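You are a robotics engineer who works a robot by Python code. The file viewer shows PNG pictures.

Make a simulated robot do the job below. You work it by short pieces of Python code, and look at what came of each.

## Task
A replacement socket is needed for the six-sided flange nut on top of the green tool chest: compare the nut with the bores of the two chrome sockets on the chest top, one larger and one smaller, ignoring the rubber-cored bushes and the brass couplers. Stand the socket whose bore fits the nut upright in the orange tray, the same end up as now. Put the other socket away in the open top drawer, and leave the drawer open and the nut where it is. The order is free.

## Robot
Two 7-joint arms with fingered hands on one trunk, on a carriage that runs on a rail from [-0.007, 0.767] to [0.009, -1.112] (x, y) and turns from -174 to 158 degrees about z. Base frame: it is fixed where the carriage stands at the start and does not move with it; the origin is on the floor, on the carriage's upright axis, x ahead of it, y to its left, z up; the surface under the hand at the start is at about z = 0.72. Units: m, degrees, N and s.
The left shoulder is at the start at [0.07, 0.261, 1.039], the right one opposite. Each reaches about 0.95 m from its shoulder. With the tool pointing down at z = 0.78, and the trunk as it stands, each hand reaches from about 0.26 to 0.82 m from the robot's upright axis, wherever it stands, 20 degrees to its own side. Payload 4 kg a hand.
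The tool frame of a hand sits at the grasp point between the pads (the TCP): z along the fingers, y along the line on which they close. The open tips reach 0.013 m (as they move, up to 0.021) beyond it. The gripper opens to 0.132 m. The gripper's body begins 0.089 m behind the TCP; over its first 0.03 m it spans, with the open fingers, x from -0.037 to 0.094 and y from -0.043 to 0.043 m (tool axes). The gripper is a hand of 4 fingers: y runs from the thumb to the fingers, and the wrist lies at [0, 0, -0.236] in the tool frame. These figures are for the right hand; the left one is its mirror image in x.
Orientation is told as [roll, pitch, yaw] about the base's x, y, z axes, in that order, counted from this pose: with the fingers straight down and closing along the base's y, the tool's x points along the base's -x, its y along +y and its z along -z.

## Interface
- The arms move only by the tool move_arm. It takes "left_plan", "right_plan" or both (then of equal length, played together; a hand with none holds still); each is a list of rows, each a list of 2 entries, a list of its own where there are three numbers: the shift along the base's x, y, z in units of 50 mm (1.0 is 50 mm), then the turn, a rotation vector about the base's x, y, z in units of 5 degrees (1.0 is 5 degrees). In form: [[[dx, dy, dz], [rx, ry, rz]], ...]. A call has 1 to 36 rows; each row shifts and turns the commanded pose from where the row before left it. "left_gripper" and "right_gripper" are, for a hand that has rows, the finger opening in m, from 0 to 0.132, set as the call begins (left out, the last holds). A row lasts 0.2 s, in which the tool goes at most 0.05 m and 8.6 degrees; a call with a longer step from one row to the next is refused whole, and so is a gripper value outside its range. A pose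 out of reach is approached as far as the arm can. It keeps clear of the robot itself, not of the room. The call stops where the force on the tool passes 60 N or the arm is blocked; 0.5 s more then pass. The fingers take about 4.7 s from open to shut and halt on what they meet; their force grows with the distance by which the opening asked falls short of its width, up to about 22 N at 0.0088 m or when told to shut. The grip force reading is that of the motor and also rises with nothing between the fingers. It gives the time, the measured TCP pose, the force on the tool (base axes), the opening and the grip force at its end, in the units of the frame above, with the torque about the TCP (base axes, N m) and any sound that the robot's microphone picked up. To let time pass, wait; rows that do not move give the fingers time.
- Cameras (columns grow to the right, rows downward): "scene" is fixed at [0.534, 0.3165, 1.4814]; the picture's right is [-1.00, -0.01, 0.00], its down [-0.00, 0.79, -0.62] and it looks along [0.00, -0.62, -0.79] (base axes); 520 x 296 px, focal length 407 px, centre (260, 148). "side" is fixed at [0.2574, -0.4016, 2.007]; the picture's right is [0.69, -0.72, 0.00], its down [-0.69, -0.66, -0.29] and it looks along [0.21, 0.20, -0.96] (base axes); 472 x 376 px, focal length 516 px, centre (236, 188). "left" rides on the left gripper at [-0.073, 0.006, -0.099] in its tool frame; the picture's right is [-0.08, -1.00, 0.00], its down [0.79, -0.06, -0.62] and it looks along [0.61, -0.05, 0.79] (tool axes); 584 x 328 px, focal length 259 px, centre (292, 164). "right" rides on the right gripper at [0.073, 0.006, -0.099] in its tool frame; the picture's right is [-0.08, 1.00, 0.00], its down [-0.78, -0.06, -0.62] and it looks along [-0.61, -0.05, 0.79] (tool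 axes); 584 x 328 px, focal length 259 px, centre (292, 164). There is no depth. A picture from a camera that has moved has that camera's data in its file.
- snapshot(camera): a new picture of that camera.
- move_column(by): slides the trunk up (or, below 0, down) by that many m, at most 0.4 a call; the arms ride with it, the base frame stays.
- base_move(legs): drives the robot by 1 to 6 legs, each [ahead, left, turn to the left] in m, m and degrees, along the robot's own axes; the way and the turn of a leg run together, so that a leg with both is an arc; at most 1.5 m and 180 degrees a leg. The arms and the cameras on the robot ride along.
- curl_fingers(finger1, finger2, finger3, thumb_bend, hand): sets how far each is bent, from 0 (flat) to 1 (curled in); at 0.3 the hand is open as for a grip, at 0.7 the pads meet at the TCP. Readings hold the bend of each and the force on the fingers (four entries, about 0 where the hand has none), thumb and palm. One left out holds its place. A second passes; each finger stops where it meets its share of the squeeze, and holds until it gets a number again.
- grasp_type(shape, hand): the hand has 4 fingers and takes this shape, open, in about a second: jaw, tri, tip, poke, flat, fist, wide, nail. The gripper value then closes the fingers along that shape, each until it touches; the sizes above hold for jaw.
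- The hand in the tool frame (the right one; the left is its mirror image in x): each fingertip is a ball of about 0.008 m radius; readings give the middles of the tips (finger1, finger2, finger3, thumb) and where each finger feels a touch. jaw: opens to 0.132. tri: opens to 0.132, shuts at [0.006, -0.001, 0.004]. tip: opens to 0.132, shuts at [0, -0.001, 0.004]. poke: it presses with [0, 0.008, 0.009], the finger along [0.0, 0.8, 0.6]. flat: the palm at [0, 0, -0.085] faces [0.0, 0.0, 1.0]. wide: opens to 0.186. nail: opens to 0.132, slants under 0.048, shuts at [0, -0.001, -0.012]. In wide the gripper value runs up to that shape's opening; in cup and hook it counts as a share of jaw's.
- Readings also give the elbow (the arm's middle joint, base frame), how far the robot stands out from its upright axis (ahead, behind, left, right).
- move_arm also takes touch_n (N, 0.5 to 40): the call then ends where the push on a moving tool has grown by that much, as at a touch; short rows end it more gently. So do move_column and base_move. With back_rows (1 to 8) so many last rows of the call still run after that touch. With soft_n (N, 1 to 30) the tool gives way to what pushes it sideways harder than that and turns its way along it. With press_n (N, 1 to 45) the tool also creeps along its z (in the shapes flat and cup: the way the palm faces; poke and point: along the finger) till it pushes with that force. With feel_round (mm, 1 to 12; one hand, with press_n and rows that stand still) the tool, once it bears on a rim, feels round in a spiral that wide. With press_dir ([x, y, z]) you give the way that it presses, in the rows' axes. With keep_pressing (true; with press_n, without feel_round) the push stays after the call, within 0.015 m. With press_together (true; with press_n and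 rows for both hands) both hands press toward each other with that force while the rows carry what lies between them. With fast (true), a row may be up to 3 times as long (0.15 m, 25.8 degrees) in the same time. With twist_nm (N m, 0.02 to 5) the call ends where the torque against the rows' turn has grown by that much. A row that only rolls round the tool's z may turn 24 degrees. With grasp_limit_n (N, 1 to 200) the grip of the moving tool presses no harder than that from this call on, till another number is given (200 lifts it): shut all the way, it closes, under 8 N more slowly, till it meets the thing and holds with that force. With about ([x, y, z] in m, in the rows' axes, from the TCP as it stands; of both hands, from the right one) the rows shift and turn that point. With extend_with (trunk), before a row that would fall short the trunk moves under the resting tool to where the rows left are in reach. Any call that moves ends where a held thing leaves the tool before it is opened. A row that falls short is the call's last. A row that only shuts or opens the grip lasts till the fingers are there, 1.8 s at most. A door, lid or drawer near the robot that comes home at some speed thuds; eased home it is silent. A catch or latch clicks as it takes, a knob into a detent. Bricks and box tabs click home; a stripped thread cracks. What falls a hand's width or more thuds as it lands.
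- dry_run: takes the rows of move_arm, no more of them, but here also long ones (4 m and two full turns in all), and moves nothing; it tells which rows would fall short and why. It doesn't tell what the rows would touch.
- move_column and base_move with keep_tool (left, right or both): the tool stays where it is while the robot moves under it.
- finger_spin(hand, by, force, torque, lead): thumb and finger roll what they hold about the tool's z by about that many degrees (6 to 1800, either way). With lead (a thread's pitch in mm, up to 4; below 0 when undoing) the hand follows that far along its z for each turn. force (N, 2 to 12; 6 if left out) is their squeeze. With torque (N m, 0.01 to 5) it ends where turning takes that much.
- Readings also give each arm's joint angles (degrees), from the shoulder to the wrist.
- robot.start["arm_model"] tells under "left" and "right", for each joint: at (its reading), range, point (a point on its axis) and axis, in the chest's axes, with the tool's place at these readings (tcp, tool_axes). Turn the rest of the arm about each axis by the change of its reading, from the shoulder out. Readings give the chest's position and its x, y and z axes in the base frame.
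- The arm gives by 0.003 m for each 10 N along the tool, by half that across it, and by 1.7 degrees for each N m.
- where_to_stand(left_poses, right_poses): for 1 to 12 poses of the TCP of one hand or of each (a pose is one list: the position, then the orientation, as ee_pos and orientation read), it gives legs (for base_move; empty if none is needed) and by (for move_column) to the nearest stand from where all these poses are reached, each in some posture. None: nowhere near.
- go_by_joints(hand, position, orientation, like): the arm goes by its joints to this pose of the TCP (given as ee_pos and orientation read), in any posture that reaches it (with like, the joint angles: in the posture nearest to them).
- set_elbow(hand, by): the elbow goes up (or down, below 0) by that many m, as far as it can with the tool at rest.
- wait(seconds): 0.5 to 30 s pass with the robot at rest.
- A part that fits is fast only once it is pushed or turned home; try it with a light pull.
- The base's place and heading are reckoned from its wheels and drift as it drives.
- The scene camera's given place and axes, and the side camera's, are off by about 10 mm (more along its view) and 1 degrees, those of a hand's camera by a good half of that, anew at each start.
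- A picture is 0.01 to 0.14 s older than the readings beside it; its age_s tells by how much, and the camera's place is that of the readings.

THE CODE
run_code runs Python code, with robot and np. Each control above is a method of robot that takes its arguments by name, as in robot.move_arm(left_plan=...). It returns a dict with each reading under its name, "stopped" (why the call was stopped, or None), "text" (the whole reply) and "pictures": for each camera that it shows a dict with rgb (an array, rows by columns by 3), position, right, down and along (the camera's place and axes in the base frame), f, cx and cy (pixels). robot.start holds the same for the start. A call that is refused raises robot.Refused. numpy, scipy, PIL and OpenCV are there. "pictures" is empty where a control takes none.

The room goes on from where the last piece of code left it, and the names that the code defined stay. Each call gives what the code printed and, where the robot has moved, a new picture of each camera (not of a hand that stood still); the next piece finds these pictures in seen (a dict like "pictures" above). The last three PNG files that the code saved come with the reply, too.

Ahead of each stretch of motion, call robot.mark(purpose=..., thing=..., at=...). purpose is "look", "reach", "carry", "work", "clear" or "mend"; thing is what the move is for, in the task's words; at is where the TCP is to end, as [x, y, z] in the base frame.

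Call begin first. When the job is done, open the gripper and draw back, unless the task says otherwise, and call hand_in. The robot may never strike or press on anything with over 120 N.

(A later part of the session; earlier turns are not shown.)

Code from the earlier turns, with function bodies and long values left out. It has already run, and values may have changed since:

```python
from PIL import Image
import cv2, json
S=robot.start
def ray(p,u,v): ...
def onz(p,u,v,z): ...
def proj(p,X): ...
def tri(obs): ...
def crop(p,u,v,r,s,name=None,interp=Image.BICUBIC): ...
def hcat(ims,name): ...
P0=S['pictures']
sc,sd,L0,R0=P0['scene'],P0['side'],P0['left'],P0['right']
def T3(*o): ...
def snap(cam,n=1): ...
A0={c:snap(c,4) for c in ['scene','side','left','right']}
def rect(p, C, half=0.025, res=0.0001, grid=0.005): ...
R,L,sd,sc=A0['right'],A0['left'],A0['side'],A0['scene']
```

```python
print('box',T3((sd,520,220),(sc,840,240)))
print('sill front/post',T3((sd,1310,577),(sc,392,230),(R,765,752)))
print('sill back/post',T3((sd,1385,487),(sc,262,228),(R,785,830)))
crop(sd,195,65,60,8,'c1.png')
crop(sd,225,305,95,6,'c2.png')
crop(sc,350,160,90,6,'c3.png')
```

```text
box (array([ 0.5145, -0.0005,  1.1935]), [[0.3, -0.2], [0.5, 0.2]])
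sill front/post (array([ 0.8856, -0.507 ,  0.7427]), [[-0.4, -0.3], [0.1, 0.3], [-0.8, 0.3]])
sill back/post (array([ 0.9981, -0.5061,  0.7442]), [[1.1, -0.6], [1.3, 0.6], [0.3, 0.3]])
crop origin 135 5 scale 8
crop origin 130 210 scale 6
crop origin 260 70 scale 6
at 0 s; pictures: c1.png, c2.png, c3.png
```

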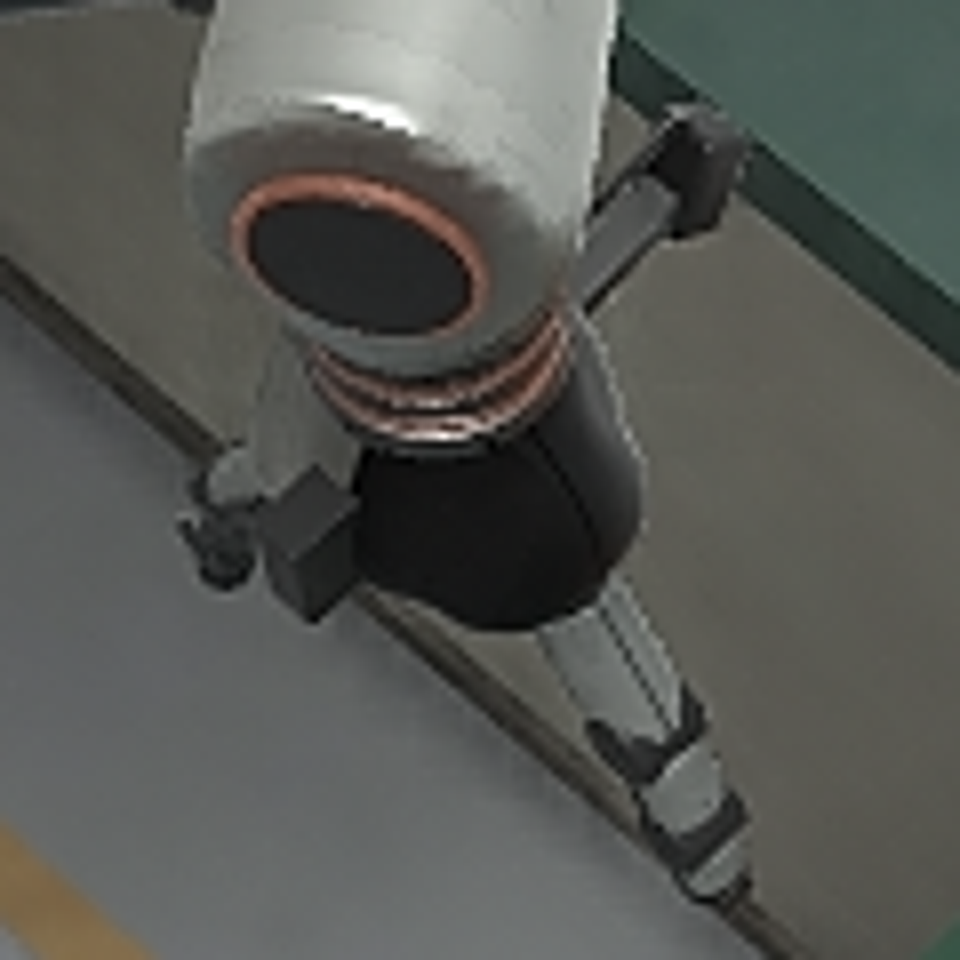

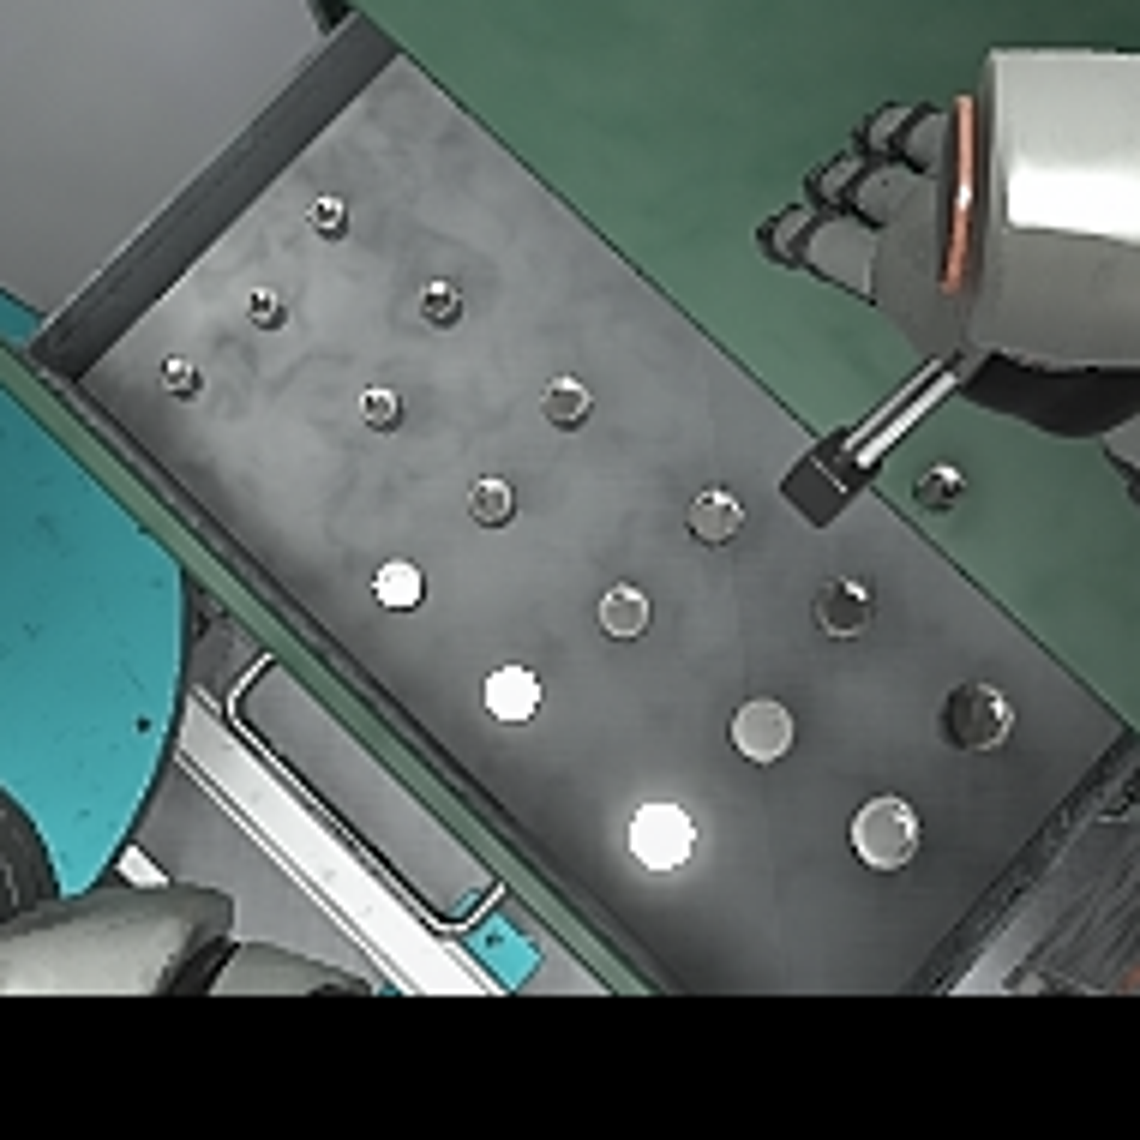

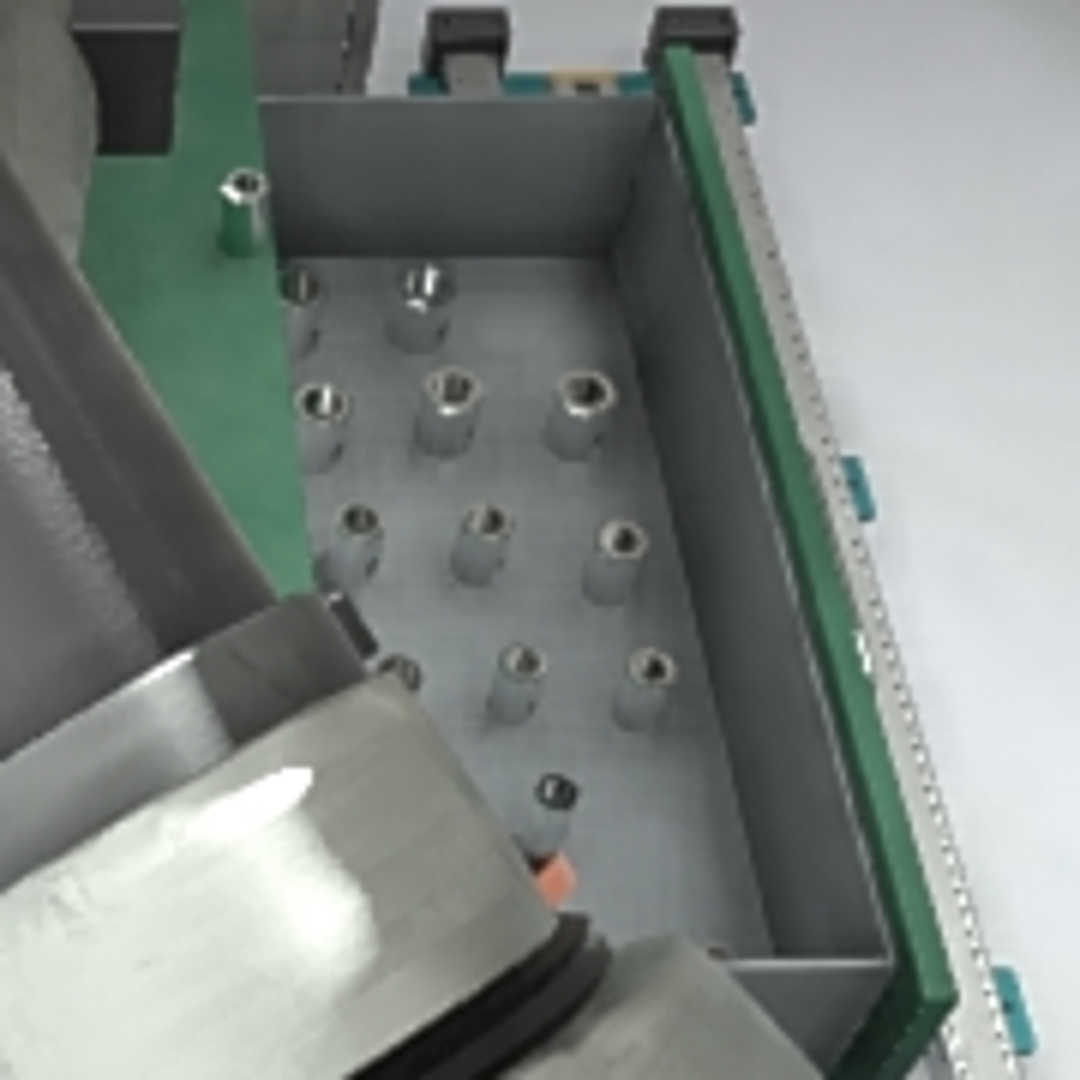

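```python
from scipy.spatial.transform import Rotation as Rot
from scipy.optimize import least_squares
def sd6(u,v): return ('side',130+u/6,210+v/6)
def sc6(u,v): return ('scene',260+u/6,70+v/6)
def o3(c,u,v): return (c,u/3,v/3)
OBS={
'nut':[('right',408+250/14,112+255/14),('left',400+244/14,-4+198/14),('side',252+231/14,171+215/14)],
'small':[('right',265+220/14,11+260/14),('left',480+292/14,106+287/14),('scene',284+238/14,88+178/14),('side',271+226/14,275+222/14)],
'large':[('side',263+225/14,84+203/14),('scene',116+212/14,216+175/14)],
'trayFL':[o3('side',922,283),o3('scene',328,582)],
'trayNL':[o3('side',803,408),o3('scene',568,583)],
'trayFR':[o3('side',1138,460),o3('scene',390,325),o3('right',1000,765)],
'trayNR':[o3('side',1017,592),o3('right',1000,600)],
'chestFL':[o3('side',852,273),o3('scene',340,732)],
'chestNL':[o3('side',530,597),o3('left',910,340)],
'chestNR':[o3('right',433,78),o3('left',1705,384),o3('scene',900,202)],
'chestFR':[o3('right',678,696),o3('side',1327,663)],
'drNL':[sd6(28,350),o3('left',933,540),sc6(890,962)],
'drNR':[o3('left',1457,562),sc6(657,98)],
'drfNR':[o3('left',1392,480),sc6(612,257)],
'drfNL':[o3('left',948,463),sd6(76,382)],
'sill1':[o3('side',1310,577),o3('scene',392,230),o3('right',765,752)],
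'sill2':[o3('side',1385,487),o3('scene',262,228),o3('right',785,830)],
'a1':[sd6(178,374),o3('left',977,457)],
'a3':[sd6(398,584),sc6(653,666),o3('left',1128,458)],
'a4':[sd6(512,693),sc6(622,539),o3('left',1205,462)],
'a5':[sd6(662,835),sc6(587,391)],
'b1':[sd6(263,306),o3('left',991,408)],
'b2':[sd6(379,406),sc6(557,791),o3('left',1074,408)],
'b3':[sd6(491,499),sc6(523,662),o3('left',1150,408)],
'b4':[sd6(624,610),sc6(488,521),o3('left',1240,407)],
'b5':[sd6(762,730),sc6(453,387),o3('left',1329,406)],
'b6':[sd6(885,832),sc6(426,283),o3('left',1410,405)],
'c1':[sd6(327,214),o3('left',990,356)],
'c3':[sd6(566,399),sc6(398,674)],
'c4':[sd6(716,514),sc6(360,520)],
'c5':[sd6(844,607),sc6(323,402)],
'c6':[sd6(979,716),sc6(296,285)],
}
def adj(p,x):
    q=dict(p);Rm=Rot.from_rotvec(x[3:]).as_matrix()
    q['position']=np.array(p['position'])+x[:3]
    for k in ['right','down','along']: q[k]=Rm@np.array(p[k])
    return q
cams=['scene','side','left','right'];names=list(OBS)
X0=np.array([tri([(A0[c],u,v) for c,u,v in OBS[n]])[0] for n in names])
def res(x):
    C={c:adj(A0[c],x[6*i:6*i+6]) for i,c in enumerate(cams)}
    X=dict(zip(names,x[24:].reshape(-1,3)));r=[]
    for n in names:
        for c,u,v in OBS[n]: r+=list((proj(C[c],X[n])-[u,v])/0.5)
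    for i,c in enumerate(cams):
        s=1 if i<2 else .6
        r+=list(x[6*i:6*i+3]/(0.007*s))+list(x[6*i+3:6*i+6]/np.radians(.7*s))
    for g in (['chestFL','chestNL','chestNR','chestFR'],['trayFL','trayNL','trayFR','trayNR'],['drNL','drNR'],['drfNL','drfNR']):
        z=np.array([X[n][2] for n in g]);r+=list((z-z.mean())/0.001)
    r.append((X['chestNR'][2]-0.72)/0.005)
    return np.array(r)
sol=least_squares(res,np.r_[np.zeros(24),X0.ravel()],loss='soft_l1')
CX={c:sol.x[6*i:6*i+6] for i,c in enumerate(cams)}
for c in cams: print(c,CX[c][:3],np.degrees(CX[c][3:]))
XW=dict(zip(names,sol.x[24:].reshape(-1,3)))
B0={c:adj(A0[c],CX[c]) for c in cams}
for n in names: print(n,XW[n],[np.round(proj(B0[c],XW[n])-[u,v],1).tolist() for c,u,v in OBS[n]])
XW['c2']=onz(B0['side'],*sd6(440,300)[1:],XW['c1'][2]);print(XW['c2'])
rect(B0['side'],[0.35,-0.3,0.63],0.28,0.0005,0.05).save('c1.png')
rect(B0['side'],[0.65,-0.25,0.79],0.28,0.0005,0.05).save('c2.png')
```

```text
scene [ 0.0011  0.007  -0.0033] [-0.1677  0.3125 -0.2408]
side [-0.0013  0.0164 -0.006 ] [-0.8165  0.1574  0.2034]
left [ 0.0021 -0.0013  0.0044] [-0.4307 -0.0602  0.158 ]
right [-0.0021 -0.004   0.0004] [0.3108 0.2361 0.0953]
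nut [ 0.5937 -0.1886  0.7331] [[-0.0, 0.0], [-0.0, 0.0], [0.1, -0.0]]
small [ 0.4297 -0.4002  0.7562] [[-0.1, -0.1], [0.1, 0.0], [0.0, 0.2], [-0.1, -0.4]]
large [ 0.7834 -0.0463  0.7575] [[-0.1, 0.1], [-0.1, -0.0]]
trayFL [ 0.8285 -0.1015  0.7926] [[0.4, 0.4], [0.0, 0.6]]
trayNL [ 0.6721 -0.1045  0.7915] [[-0.6, -0.0], [-0.2, -0.4]]
trayFR [ 0.8343 -0.3365  0.7917] [[-0.1, -0.2], [0.3, 0.3], [-0.3, 0.4]]
trayNR [ 0.6772 -0.3393  0.7918] [[-0.1, 0.0], [-0.0, 0.1]]
chestFL [ 0.8253 -0.0311  0.7192] [[0.1, 0.4], [-0.1, 0.2]]
chestNL [ 0.409  -0.042   0.7188] [[0.8, 0.0], [-0.3, 0.2]]
chestNR [ 0.4189 -0.5733  0.719 ] [[0.1, -0.1], [-0.0, -0.3], [0.0, -0.6]]
chestFR [ 0.8386 -0.5673  0.7186] [[0.2, 0.6], [-0.1, 0.5]]
drNL [ 0.2104 -0.0848  0.6808] [[-0.2, -0.1], [-0.1, -0.3], [0.1, -0.4]]
drNR [ 0.2191 -0.5369  0.681 ] [[-0.2, -0.4], [0.2, -0.4]]
drfNR [ 0.2236 -0.5345  0.5745] [[-0.5, 0.5], [-1.2, -0.5]]
drfNL [ 0.2125 -0.0897  0.575 ] [[-5.8, -0.0], [0.5, 0.5]]
sill1 [ 0.8802 -0.5065  0.7399] [[-0.1, -0.4], [-0.1, -0.4], [-0.1, -0.4]]
sill2 [ 0.9933 -0.5064  0.7405] [[1.8, -0.5], [1.1, -0.2], [0.5, -0.3]]
a1 [ 0.2472 -0.1246  0.6101] [[-0.2, -0.0], [0.2, -0.1]]
a3 [ 0.2516 -0.2602  0.6059] [[0.0, 0.0], [-0.2, 0.5], [0.2, 0.4]]
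a4 [ 0.2538 -0.3289  0.6065] [[0.1, 0.0], [-0.1, 0.1], [-0.0, 0.2]]
a5 [ 0.2565 -0.4163  0.606 ] [[-0.1, 0.0], [-0.1, -0.0]]
b1 [ 0.2949 -0.1291  0.6052] [[-0.1, -0.0], [0.1, -0.1]]
b2 [ 0.3006 -0.1989  0.6061] [[0.1, -0.1], [0.1, 0.1], [0.1, 0.0]]
b3 [ 0.3061 -0.2632  0.6062] [[-0.1, -0.1], [0.2, -0.0], [0.1, -0.1]]
b4 [ 0.3125 -0.3389  0.6065] [[-0.1, 0.0], [-0.1, 0.0], [0.1, 0.0]]
b5 [ 0.3183 -0.4171  0.6046] [[-0.1, -0.1], [0.2, 0.6], [0.7, 0.0]]
b6 [ 0.3243 -0.4844  0.6048] [[-0.1, 0.0], [-0.0, 0.3], [0.2, 0.1]]
c1 [ 0.344  -0.1198  0.6061] [[-0.2, -0.0], [0.2, -0.1]]
c3 [ 0.3607 -0.2565  0.6064] [[0.1, -0.0], [0.1, 0.0]]
c4 [ 0.3703 -0.3392  0.6068] [[-0.2, 0.1], [-0.2, -0.1]]
c5 [ 0.3809 -0.4073  0.6076] [[0.0, -0.0], [0.0, 0.0]]
c6 [ 0.3881 -0.4809  0.608 ] [[0.0, -0.0], [0.0, 0.0]]
[ 0.3525 -0.1848  0.6061]
at 0 s; pictures: c1.png, c2.png
```

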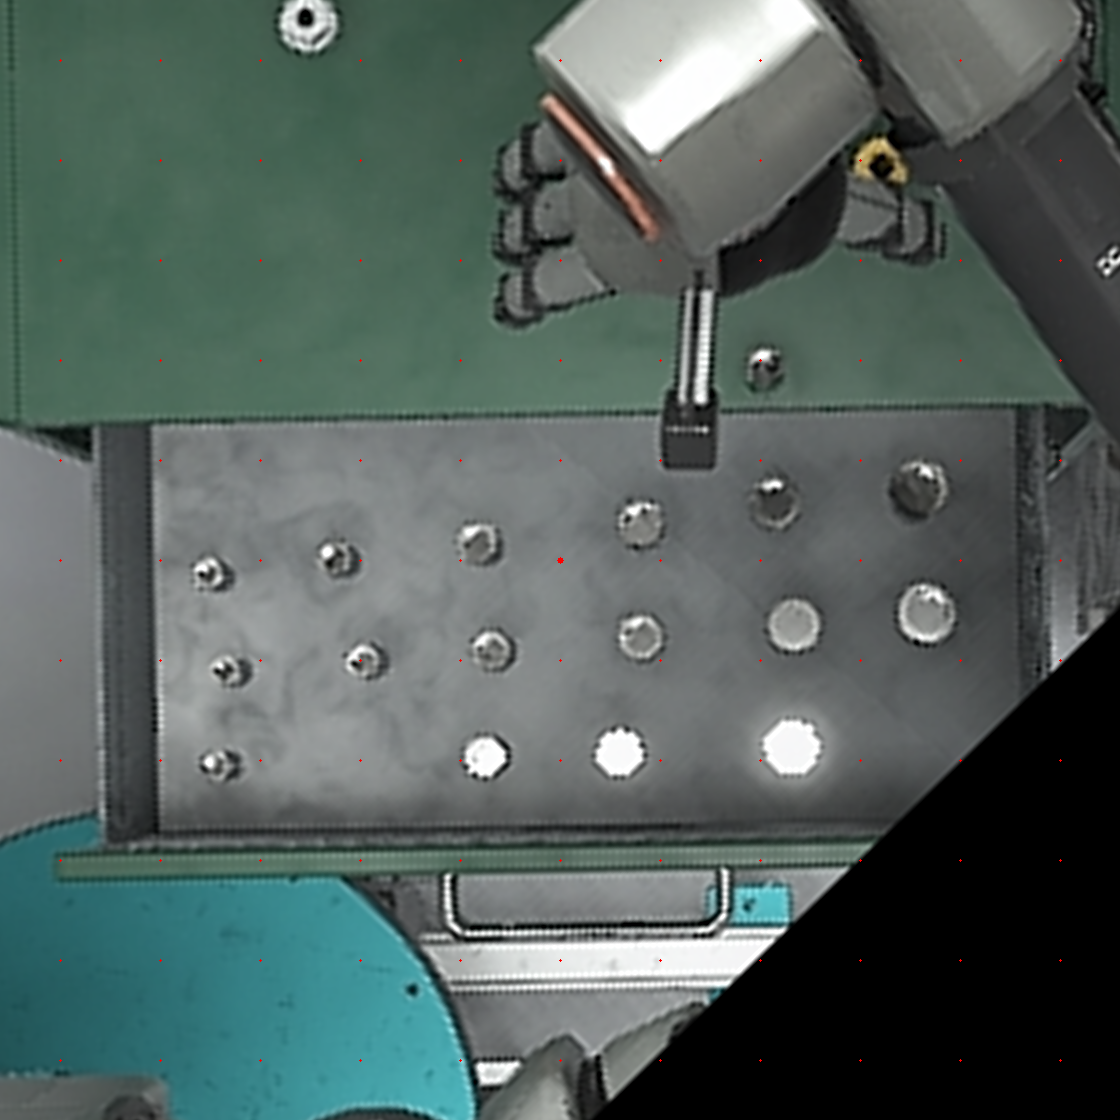

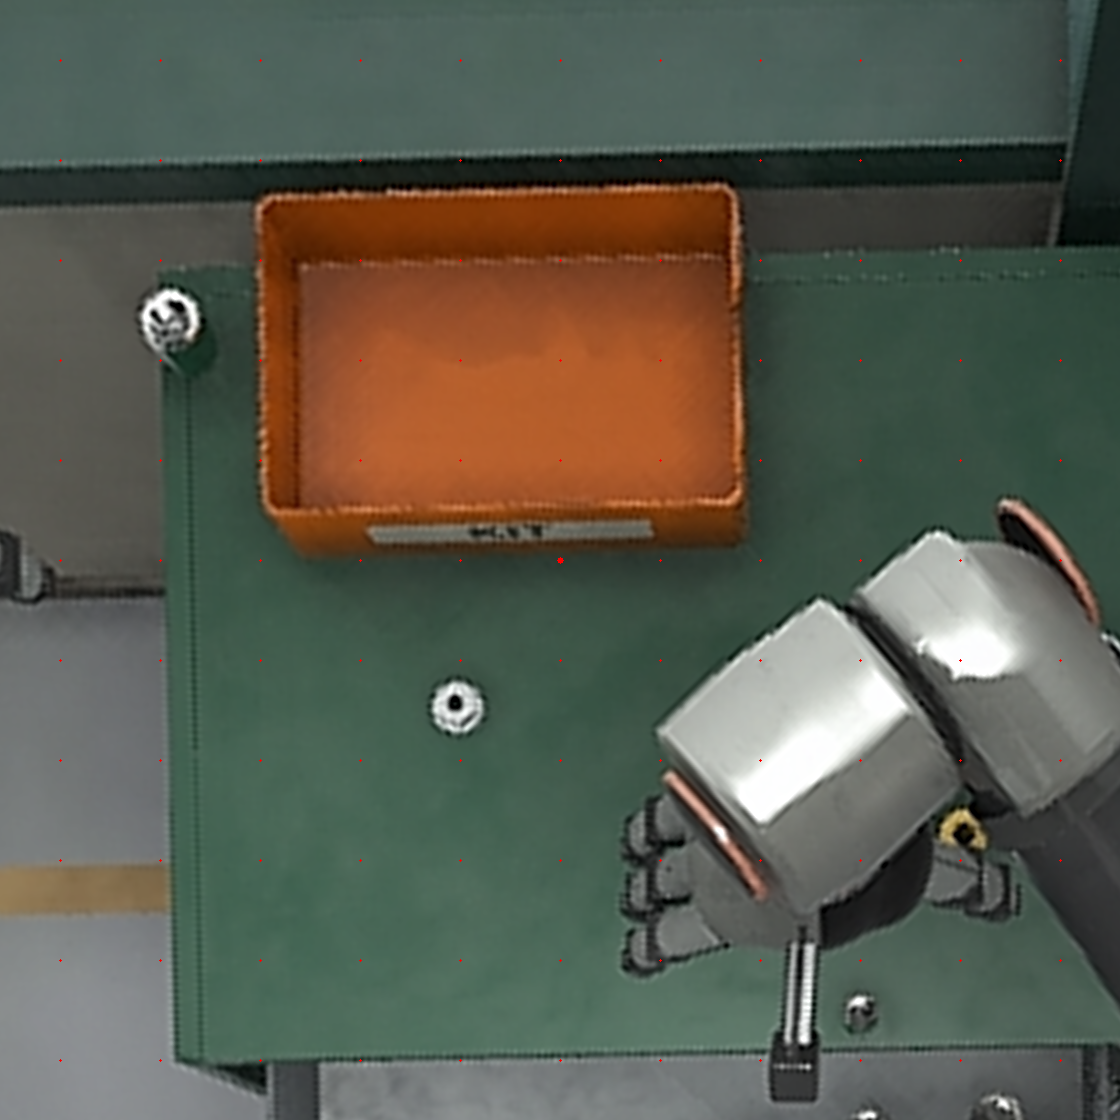

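```python
print('panel L top', tri([(B0['side'],372/3,797/3),(B0['left'],908/3,560/3),(B0['scene'],260+955/6,70+998/6)]))
print('panel R top', tri([(B0['left'],1483/3,582/3),(B0['scene'],260+692/6,70+46/6)]))
print('pillar', onz(B0['scene'],975/3,160/3,0.72),onz(B0['side'],1325/3,720/3,0.72))
def Rm(o): return Rot.from_euler('xyz',o,degrees=True)
def rowto(p0,o0,p1,o1):
    return [((np.array(p1)-p0)/0.05).tolist(),(np.degrees((Rm(o1)*Rm(o0).inv()).as_rotvec())/5).tolist()]
def legs(p,o,wps):
    out=[];p=np.array(p,float)
    for q,r in wps:
        out.append(rowto(p,o,q,r));p=np.array(q,float);o=r
    return out
last=S
for pit in (0,10):
    o=[0,pit,0]
    r=robot.dry_run(right_plan=legs(S['right_ee_pos'],S['right_orientation'],[([.43,-.40,.83],o),([.43,-.40,.754],o),([.43,-.40,.79],o),([.30,-.22,.77],o),([.262,-.185,.70],o),([.262,-.185,.61],o),([.28,-.2,.8],o)]))
    print(pit,r['text'])
print(robot.where_to_stand(left_poses=[[.783,-.046,.75,0,0,-90],[.783,-.046,.86,0,0,-90],[.75,-.21,.86,0,0,0],[.75,-.21,.755,0,0,0]])['text'])
print(robot.where_to_stand(right_poses=[[.783,-.046,.75,0,0,-90],[.783,-.046,.86,0,0,-90],[.75,-.21,.86,0,0,0],[.75,-.21,.755,0,0,0]])['text'])
print(robot.where_to_stand(right_poses=[[.783,-.046,.75,0,0,90],[.783,-.046,.86,0,0,90],[.75,-.21,.86,0,0,0],[.75,-.21,.755,0,0,0]])['text'])
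print(robot.where_to_stand(right_poses=[[.43,-.4,.754,0,0,0],[.262,-.185,.76,0,0,0],[.262,-.185,.61,0,0,0]])['text'])
```

```text
panel L top (array([ 0.1964, -0.0643,  0.693 ]), [[-0.0, 0.2], [-0.4, 0.0], [-0.3, -0.3]])
panel R top (array([ 0.1964, -0.5735,  0.6807]), [[-0.3, -0.1], [0.0, -0.3]])
pillar [ 0.3423 -0.6325  0.72  ] [ 0.7989 -0.5955  0.72  ]
0 right hand would fall short: row 7 (row 7: joint 4, 6, 7 at its end (1 is at the shoulder); short by 0.072 m and 0.0 degrees; the last pose is in reach with the trunk moved by -0.05 m; with extend_with the robot looks for a place from which the rows are in reach)
right fingertips at the last pose, as now bent (base frame): [[0.257, -0.126, 0.795], [0.28, -0.126, 0.795], [0.303, -0.126, 0.795], [0.28, -0.275, 0.796]]
10 right hand would fall short: row 7 (row 7: joint 6, 7 at its end (1 is at the shoulder); short by 0.045 m and 0.0 degrees; another posture of the arm reaches the last pose; with extend_with the robot looks for a place from which the rows are in reach)
right fingertips at the last pose, as now bent (base frame): [[0.256, -0.126, 0.799], [0.279, -0.126, 0.795], [0.302, -0.126, 0.791], [0.28, -0.275, 0.796]]
legs: [[0.0, 0.0, -60.0]]
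by: 0.0
legs: [[0.0, 0.0, 60.0]]
by: 0.0
legs: [[0.0, 0.0, 60.0]]
by: 0.0
legs: []
by: 0.1
at 0 s; pictures: scene, side
```

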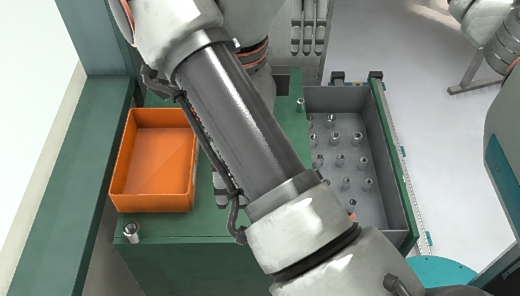

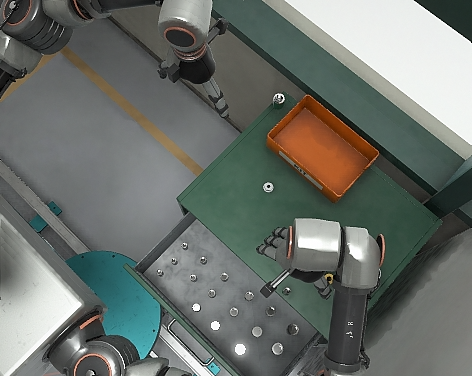

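```python
from scipy.spatial.transform import Slerp
from scipy.interpolate import CubicSpline, PchipInterpolator
R0m=np.diag([-1.,1,-1])
def toolR(o): return Rm(o).as_matrix()@R0m
def path(p0,o0,pts,o1,n,ease=True,turn=(0,1)):
    P=np.array([p0]+list(pts),float)
    d=np.r_[0,np.cumsum(np.linalg.norm(np.diff(P,axis=0),axis=1)+1e-9)];d/=d[-1]
    f=PchipInterpolator(d,P)
    t=np.linspace(0,1,n+1);s=(0.45*t+0.55*(3*t*t-2*t**3)) if ease else t
    Q=f(s);a=np.clip((s-turn[0])/(turn[1]-turn[0]),0,1)
    Rs=Slerp([0,1],Rot.concatenate([Rm(o0),Rm(o1)]))(a)
    rows=[[((Q[i+1]-Q[i])/0.05).tolist(),(np.degrees((Rs[i+1]*Rs[i].inv()).as_rotvec())/5).tolist()] for i in range(n)]
    assert max(np.linalg.norm(r[0]) for r in rows)<=1 and max(np.linalg.norm(r[1]) for r in rows)<=1.71
    return rows
Z=[[0,0,0],[0,0,0]]
def show(r,h):
    print('stopped',r['stopped'],'clock',r['clock'])
    for k in ['ee_pos','orientation','contact_force','torque','grip_width','gripper_force','finger forces','fingertips','joint angles','elbow']: print(k,r[h+'_'+k])
    print([ (k,r[k]) for k in r if k not in S ], r['chest position'], r['robot x, y, heading'])
rows=path(S['right_ee_pos'],S['right_orientation'],[[.430,-.400,.80]],[0,10,0],13)
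robot.mark(purpose='reach',thing='smaller chrome socket',at=[.430,-.400,.754])
r1=robot.move_arm(right_plan=rows,right_gripper=0.045)
show(r1,'right')
```

```text
stopped None clock 3.0
ee_pos [0.43, -0.4, 0.8013]
orientation [0.0, 9.9, 0.0]
contact_force [0.3, -0.4, -0.2]
torque [-0.01, 0.02, 0.02]
grip_width 0.0457
gripper_force 0.1
finger forces [0.1, 0.0, 0.0, 0.0, 0.0, 0.0]
fingertips [[0.0233, 0.0299, 0.0052], [-0.0002, 0.0299, 0.0049], [-0.0228, 0.03, 0.0048], [-0.0001, -0.032, 0.003]]
joint angles [85.0, 72.5, -85.7, 105.5, -86.2, 98.3, 123.3]
elbow [0.2107, -0.6071, 1.0285]
[("right joints allow a turn about the tool's z of", [50.0, -290.0])] [0.0016, 0.0002, 1.0383] [0.0018, 0.0017, 0.1]
at 3 s; pictures: scene, right, side
```

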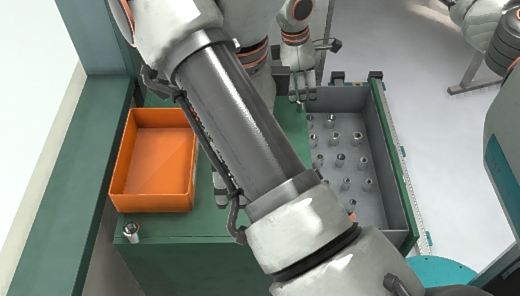

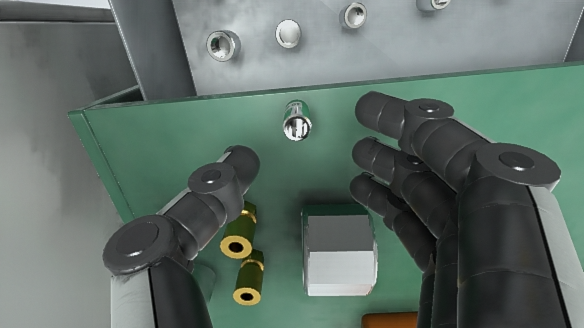

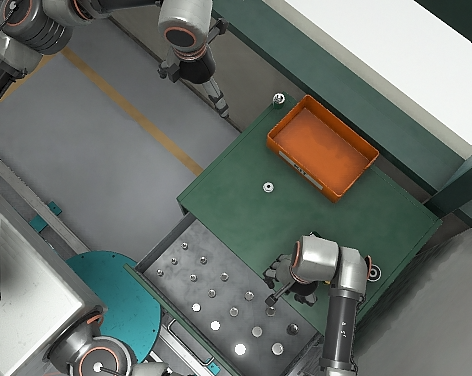

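```python
R1=snap('right',4)
def camtool(p,r,h):
    T=toolR(r[h+'_orientation']);q=dict(p)
    q['position']=T.T@(np.array(p['position'])-r[h+'_ee_pos'])
    for k in ['right','down','along']: q[k]=T.T@np.array(p[k])
    return q
def cambase(ct,p,r,h):
    T=toolR(r[h+'_orientation']);q=dict(p)
    q['position']=T@ct['position']+r[h+'_ee_pos']
    for k in ['right','down','along']: q[k]=T@ct[k]
    return q
for p,r in ((A0['right'],S),(R1,r1),(B0['right'],S)):
    c=camtool(p,r,'right');print([c[k] for k in ['position','right','down','along']])
def adjh(p,r,h,x=None):
    # apply the start correction, carried along with the tool
    x=CX[h] if x is None else x
    D=toolR(r[h+'_orientation'])@toolR([0,0,0]).T
    return adj(p,np.r_[D@x[:3],D@x[3:]])
R1c=adjh(R1,r1,'right')
def overlay(p,curves,box,s,name=None):
    u0,v0,u1,v1=box
    im=np.array(Image.fromarray(p['rgb']).crop(box).resize(((u1-u0)*s,(v1-v0)*s),Image.BICUBIC))
    for pts,col in curves:
        for q in np.atleast_2d(pts):
            cv2.circle(im,(int((q[0]-u0)*s),int((q[1]-v0)*s)),1,col,-1)
    im=Image.fromarray(im)
    if name: im.save(name)
    return im
th=np.linspace(0,2*np.pi,40,endpoint=False)
def circ(C,r): return np.array(C)+r*np.stack([np.cos(th),np.sin(th),0*th],1)
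def sph(p,C,r):
    d=np.array(C)-p['position'];d/=np.linalg.norm(d);a=np.cross(d,[1,0,0]);a/=np.linalg.norm(a);b=np.cross(d,a)
    return proj(p,np.array(C)+r*(np.outer(np.cos(th),a)+np.outer(np.sin(th),b)))
def tips(r,h): return np.array(r[h+'_fingertips'])@toolR(r[h+'_orientation']).T+r[h+'_ee_pos']
cur=[]
for p,col in ((R1,(255,0,0)),(R1c,(255,255,0))):
    cur+=[(sph(p,t,0.008),col) for t in tips(r1,'right')]
    cur+=[(proj(p,circ(XW['small'],0.009)),col),(proj(p,circ([*XW['small'][:2],0.719],0.009)),col)]
overlay(R1,cur,(200,70,420,220),7,'c1.png')
crop(R1,297,122,28,16,'c2.png')
```

```text
[array([ 0.0715,  0.0051, -0.0985]), array([-0.0766,  0.9971,  0.0004]), array([-0.7844, -0.06  , -0.6175]), array([-0.6156, -0.0475,  0.7866])]
[array([ 0.0715,  0.0043, -0.0985]), array([-0.0776,  0.9969,  0.0014]), array([-0.7856, -0.0603, -0.6157]), array([-0.6138, -0.0489,  0.7879])]
[array([ 0.0736,  0.0011, -0.0989]), array([-0.0749,  0.9972, -0.0047]), array([-0.787 , -0.0621, -0.6139]), array([-0.6124, -0.0422,  0.7894])]
crop origin 269 94 scale 16
at 3 s; pictures: c1.png, c2.png
```

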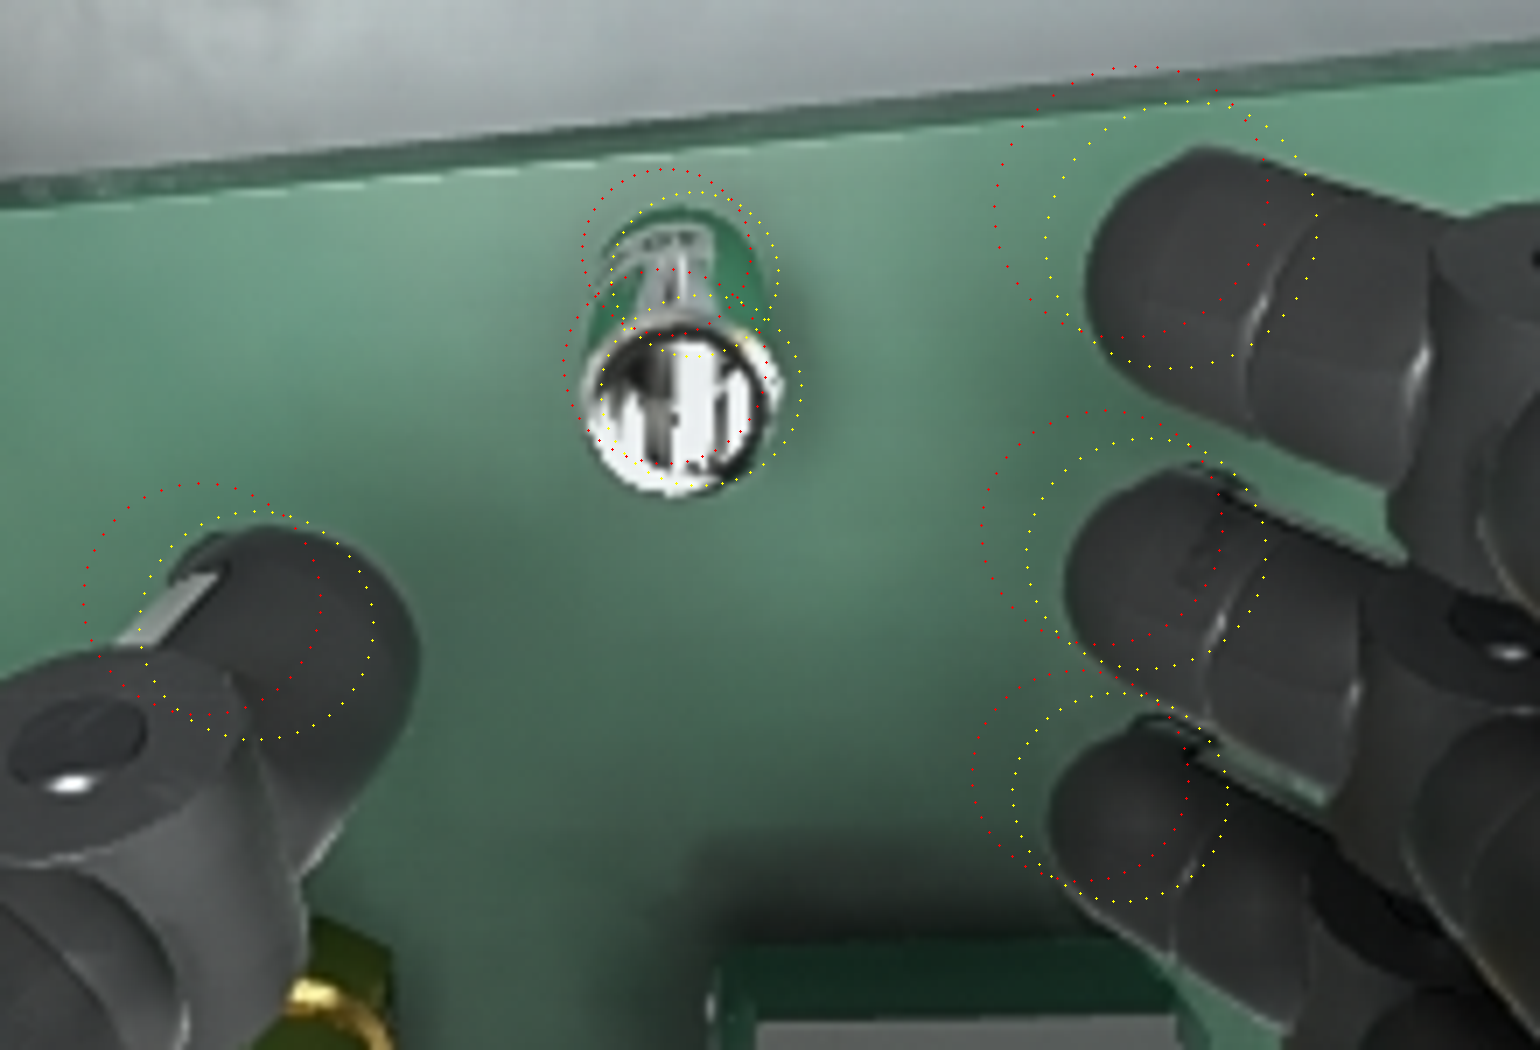

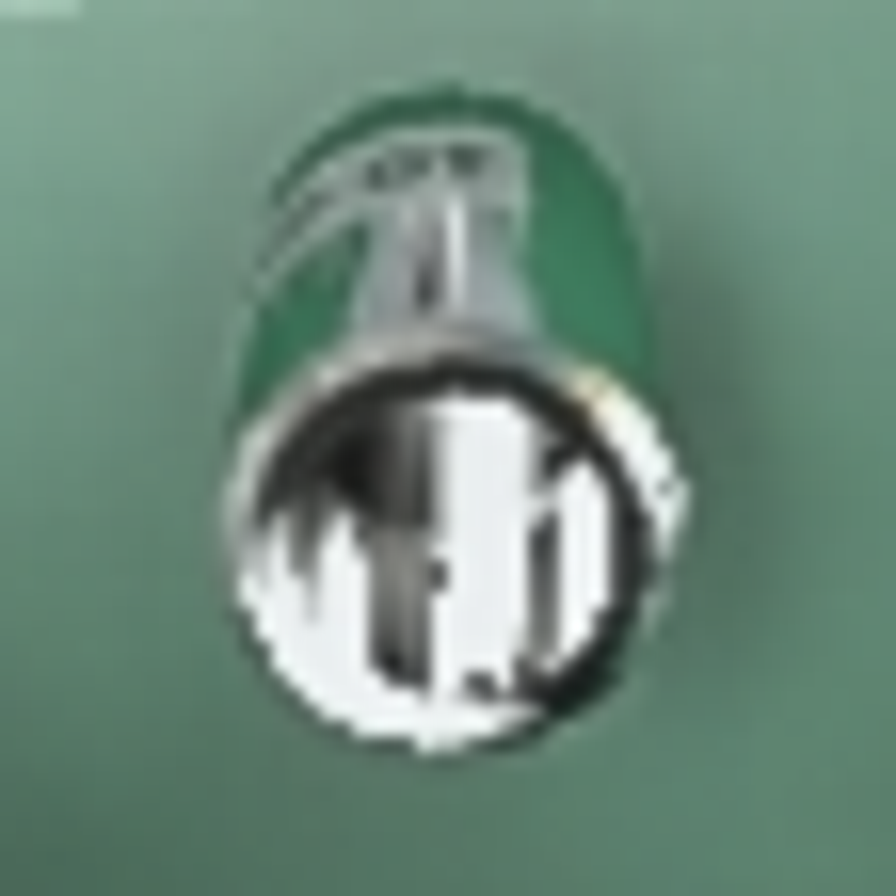

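```python
hcat([crop(R1,222,45,22,9),crop(R1,289,33,22,9),crop(R1,354,22,22,9),crop(R1,75,115,22,9)],'c1.png')
hcat([crop(R1,236,246,22,9),crop(R1,247,296,22,9),crop(A0['right'],248,107,22,9),crop(A0['right'],254,144,22,9)],'c2.png')
cur=[(sph(B0['right'],t,0.008),(255,255,0)) for t in tips(S,'right')]
hcat([overlay(A0['right'],cur,(100,120,200,220),7),overlay(A0['right'],cur,(400,60,530,210),7)],'c3.png')
```

```text
crop origin 200 23 scale 9
crop origin 267 11 scale 9
crop origin 332 0 scale 9
crop origin 53 93 scale 9
crop origin 214 224 scale 9
crop origin 225 274 scale 9
crop origin 226 85 scale 9
crop origin 232 122 scale 9
at 3 s; pictures: c1.png, c2.png, c3.png
```

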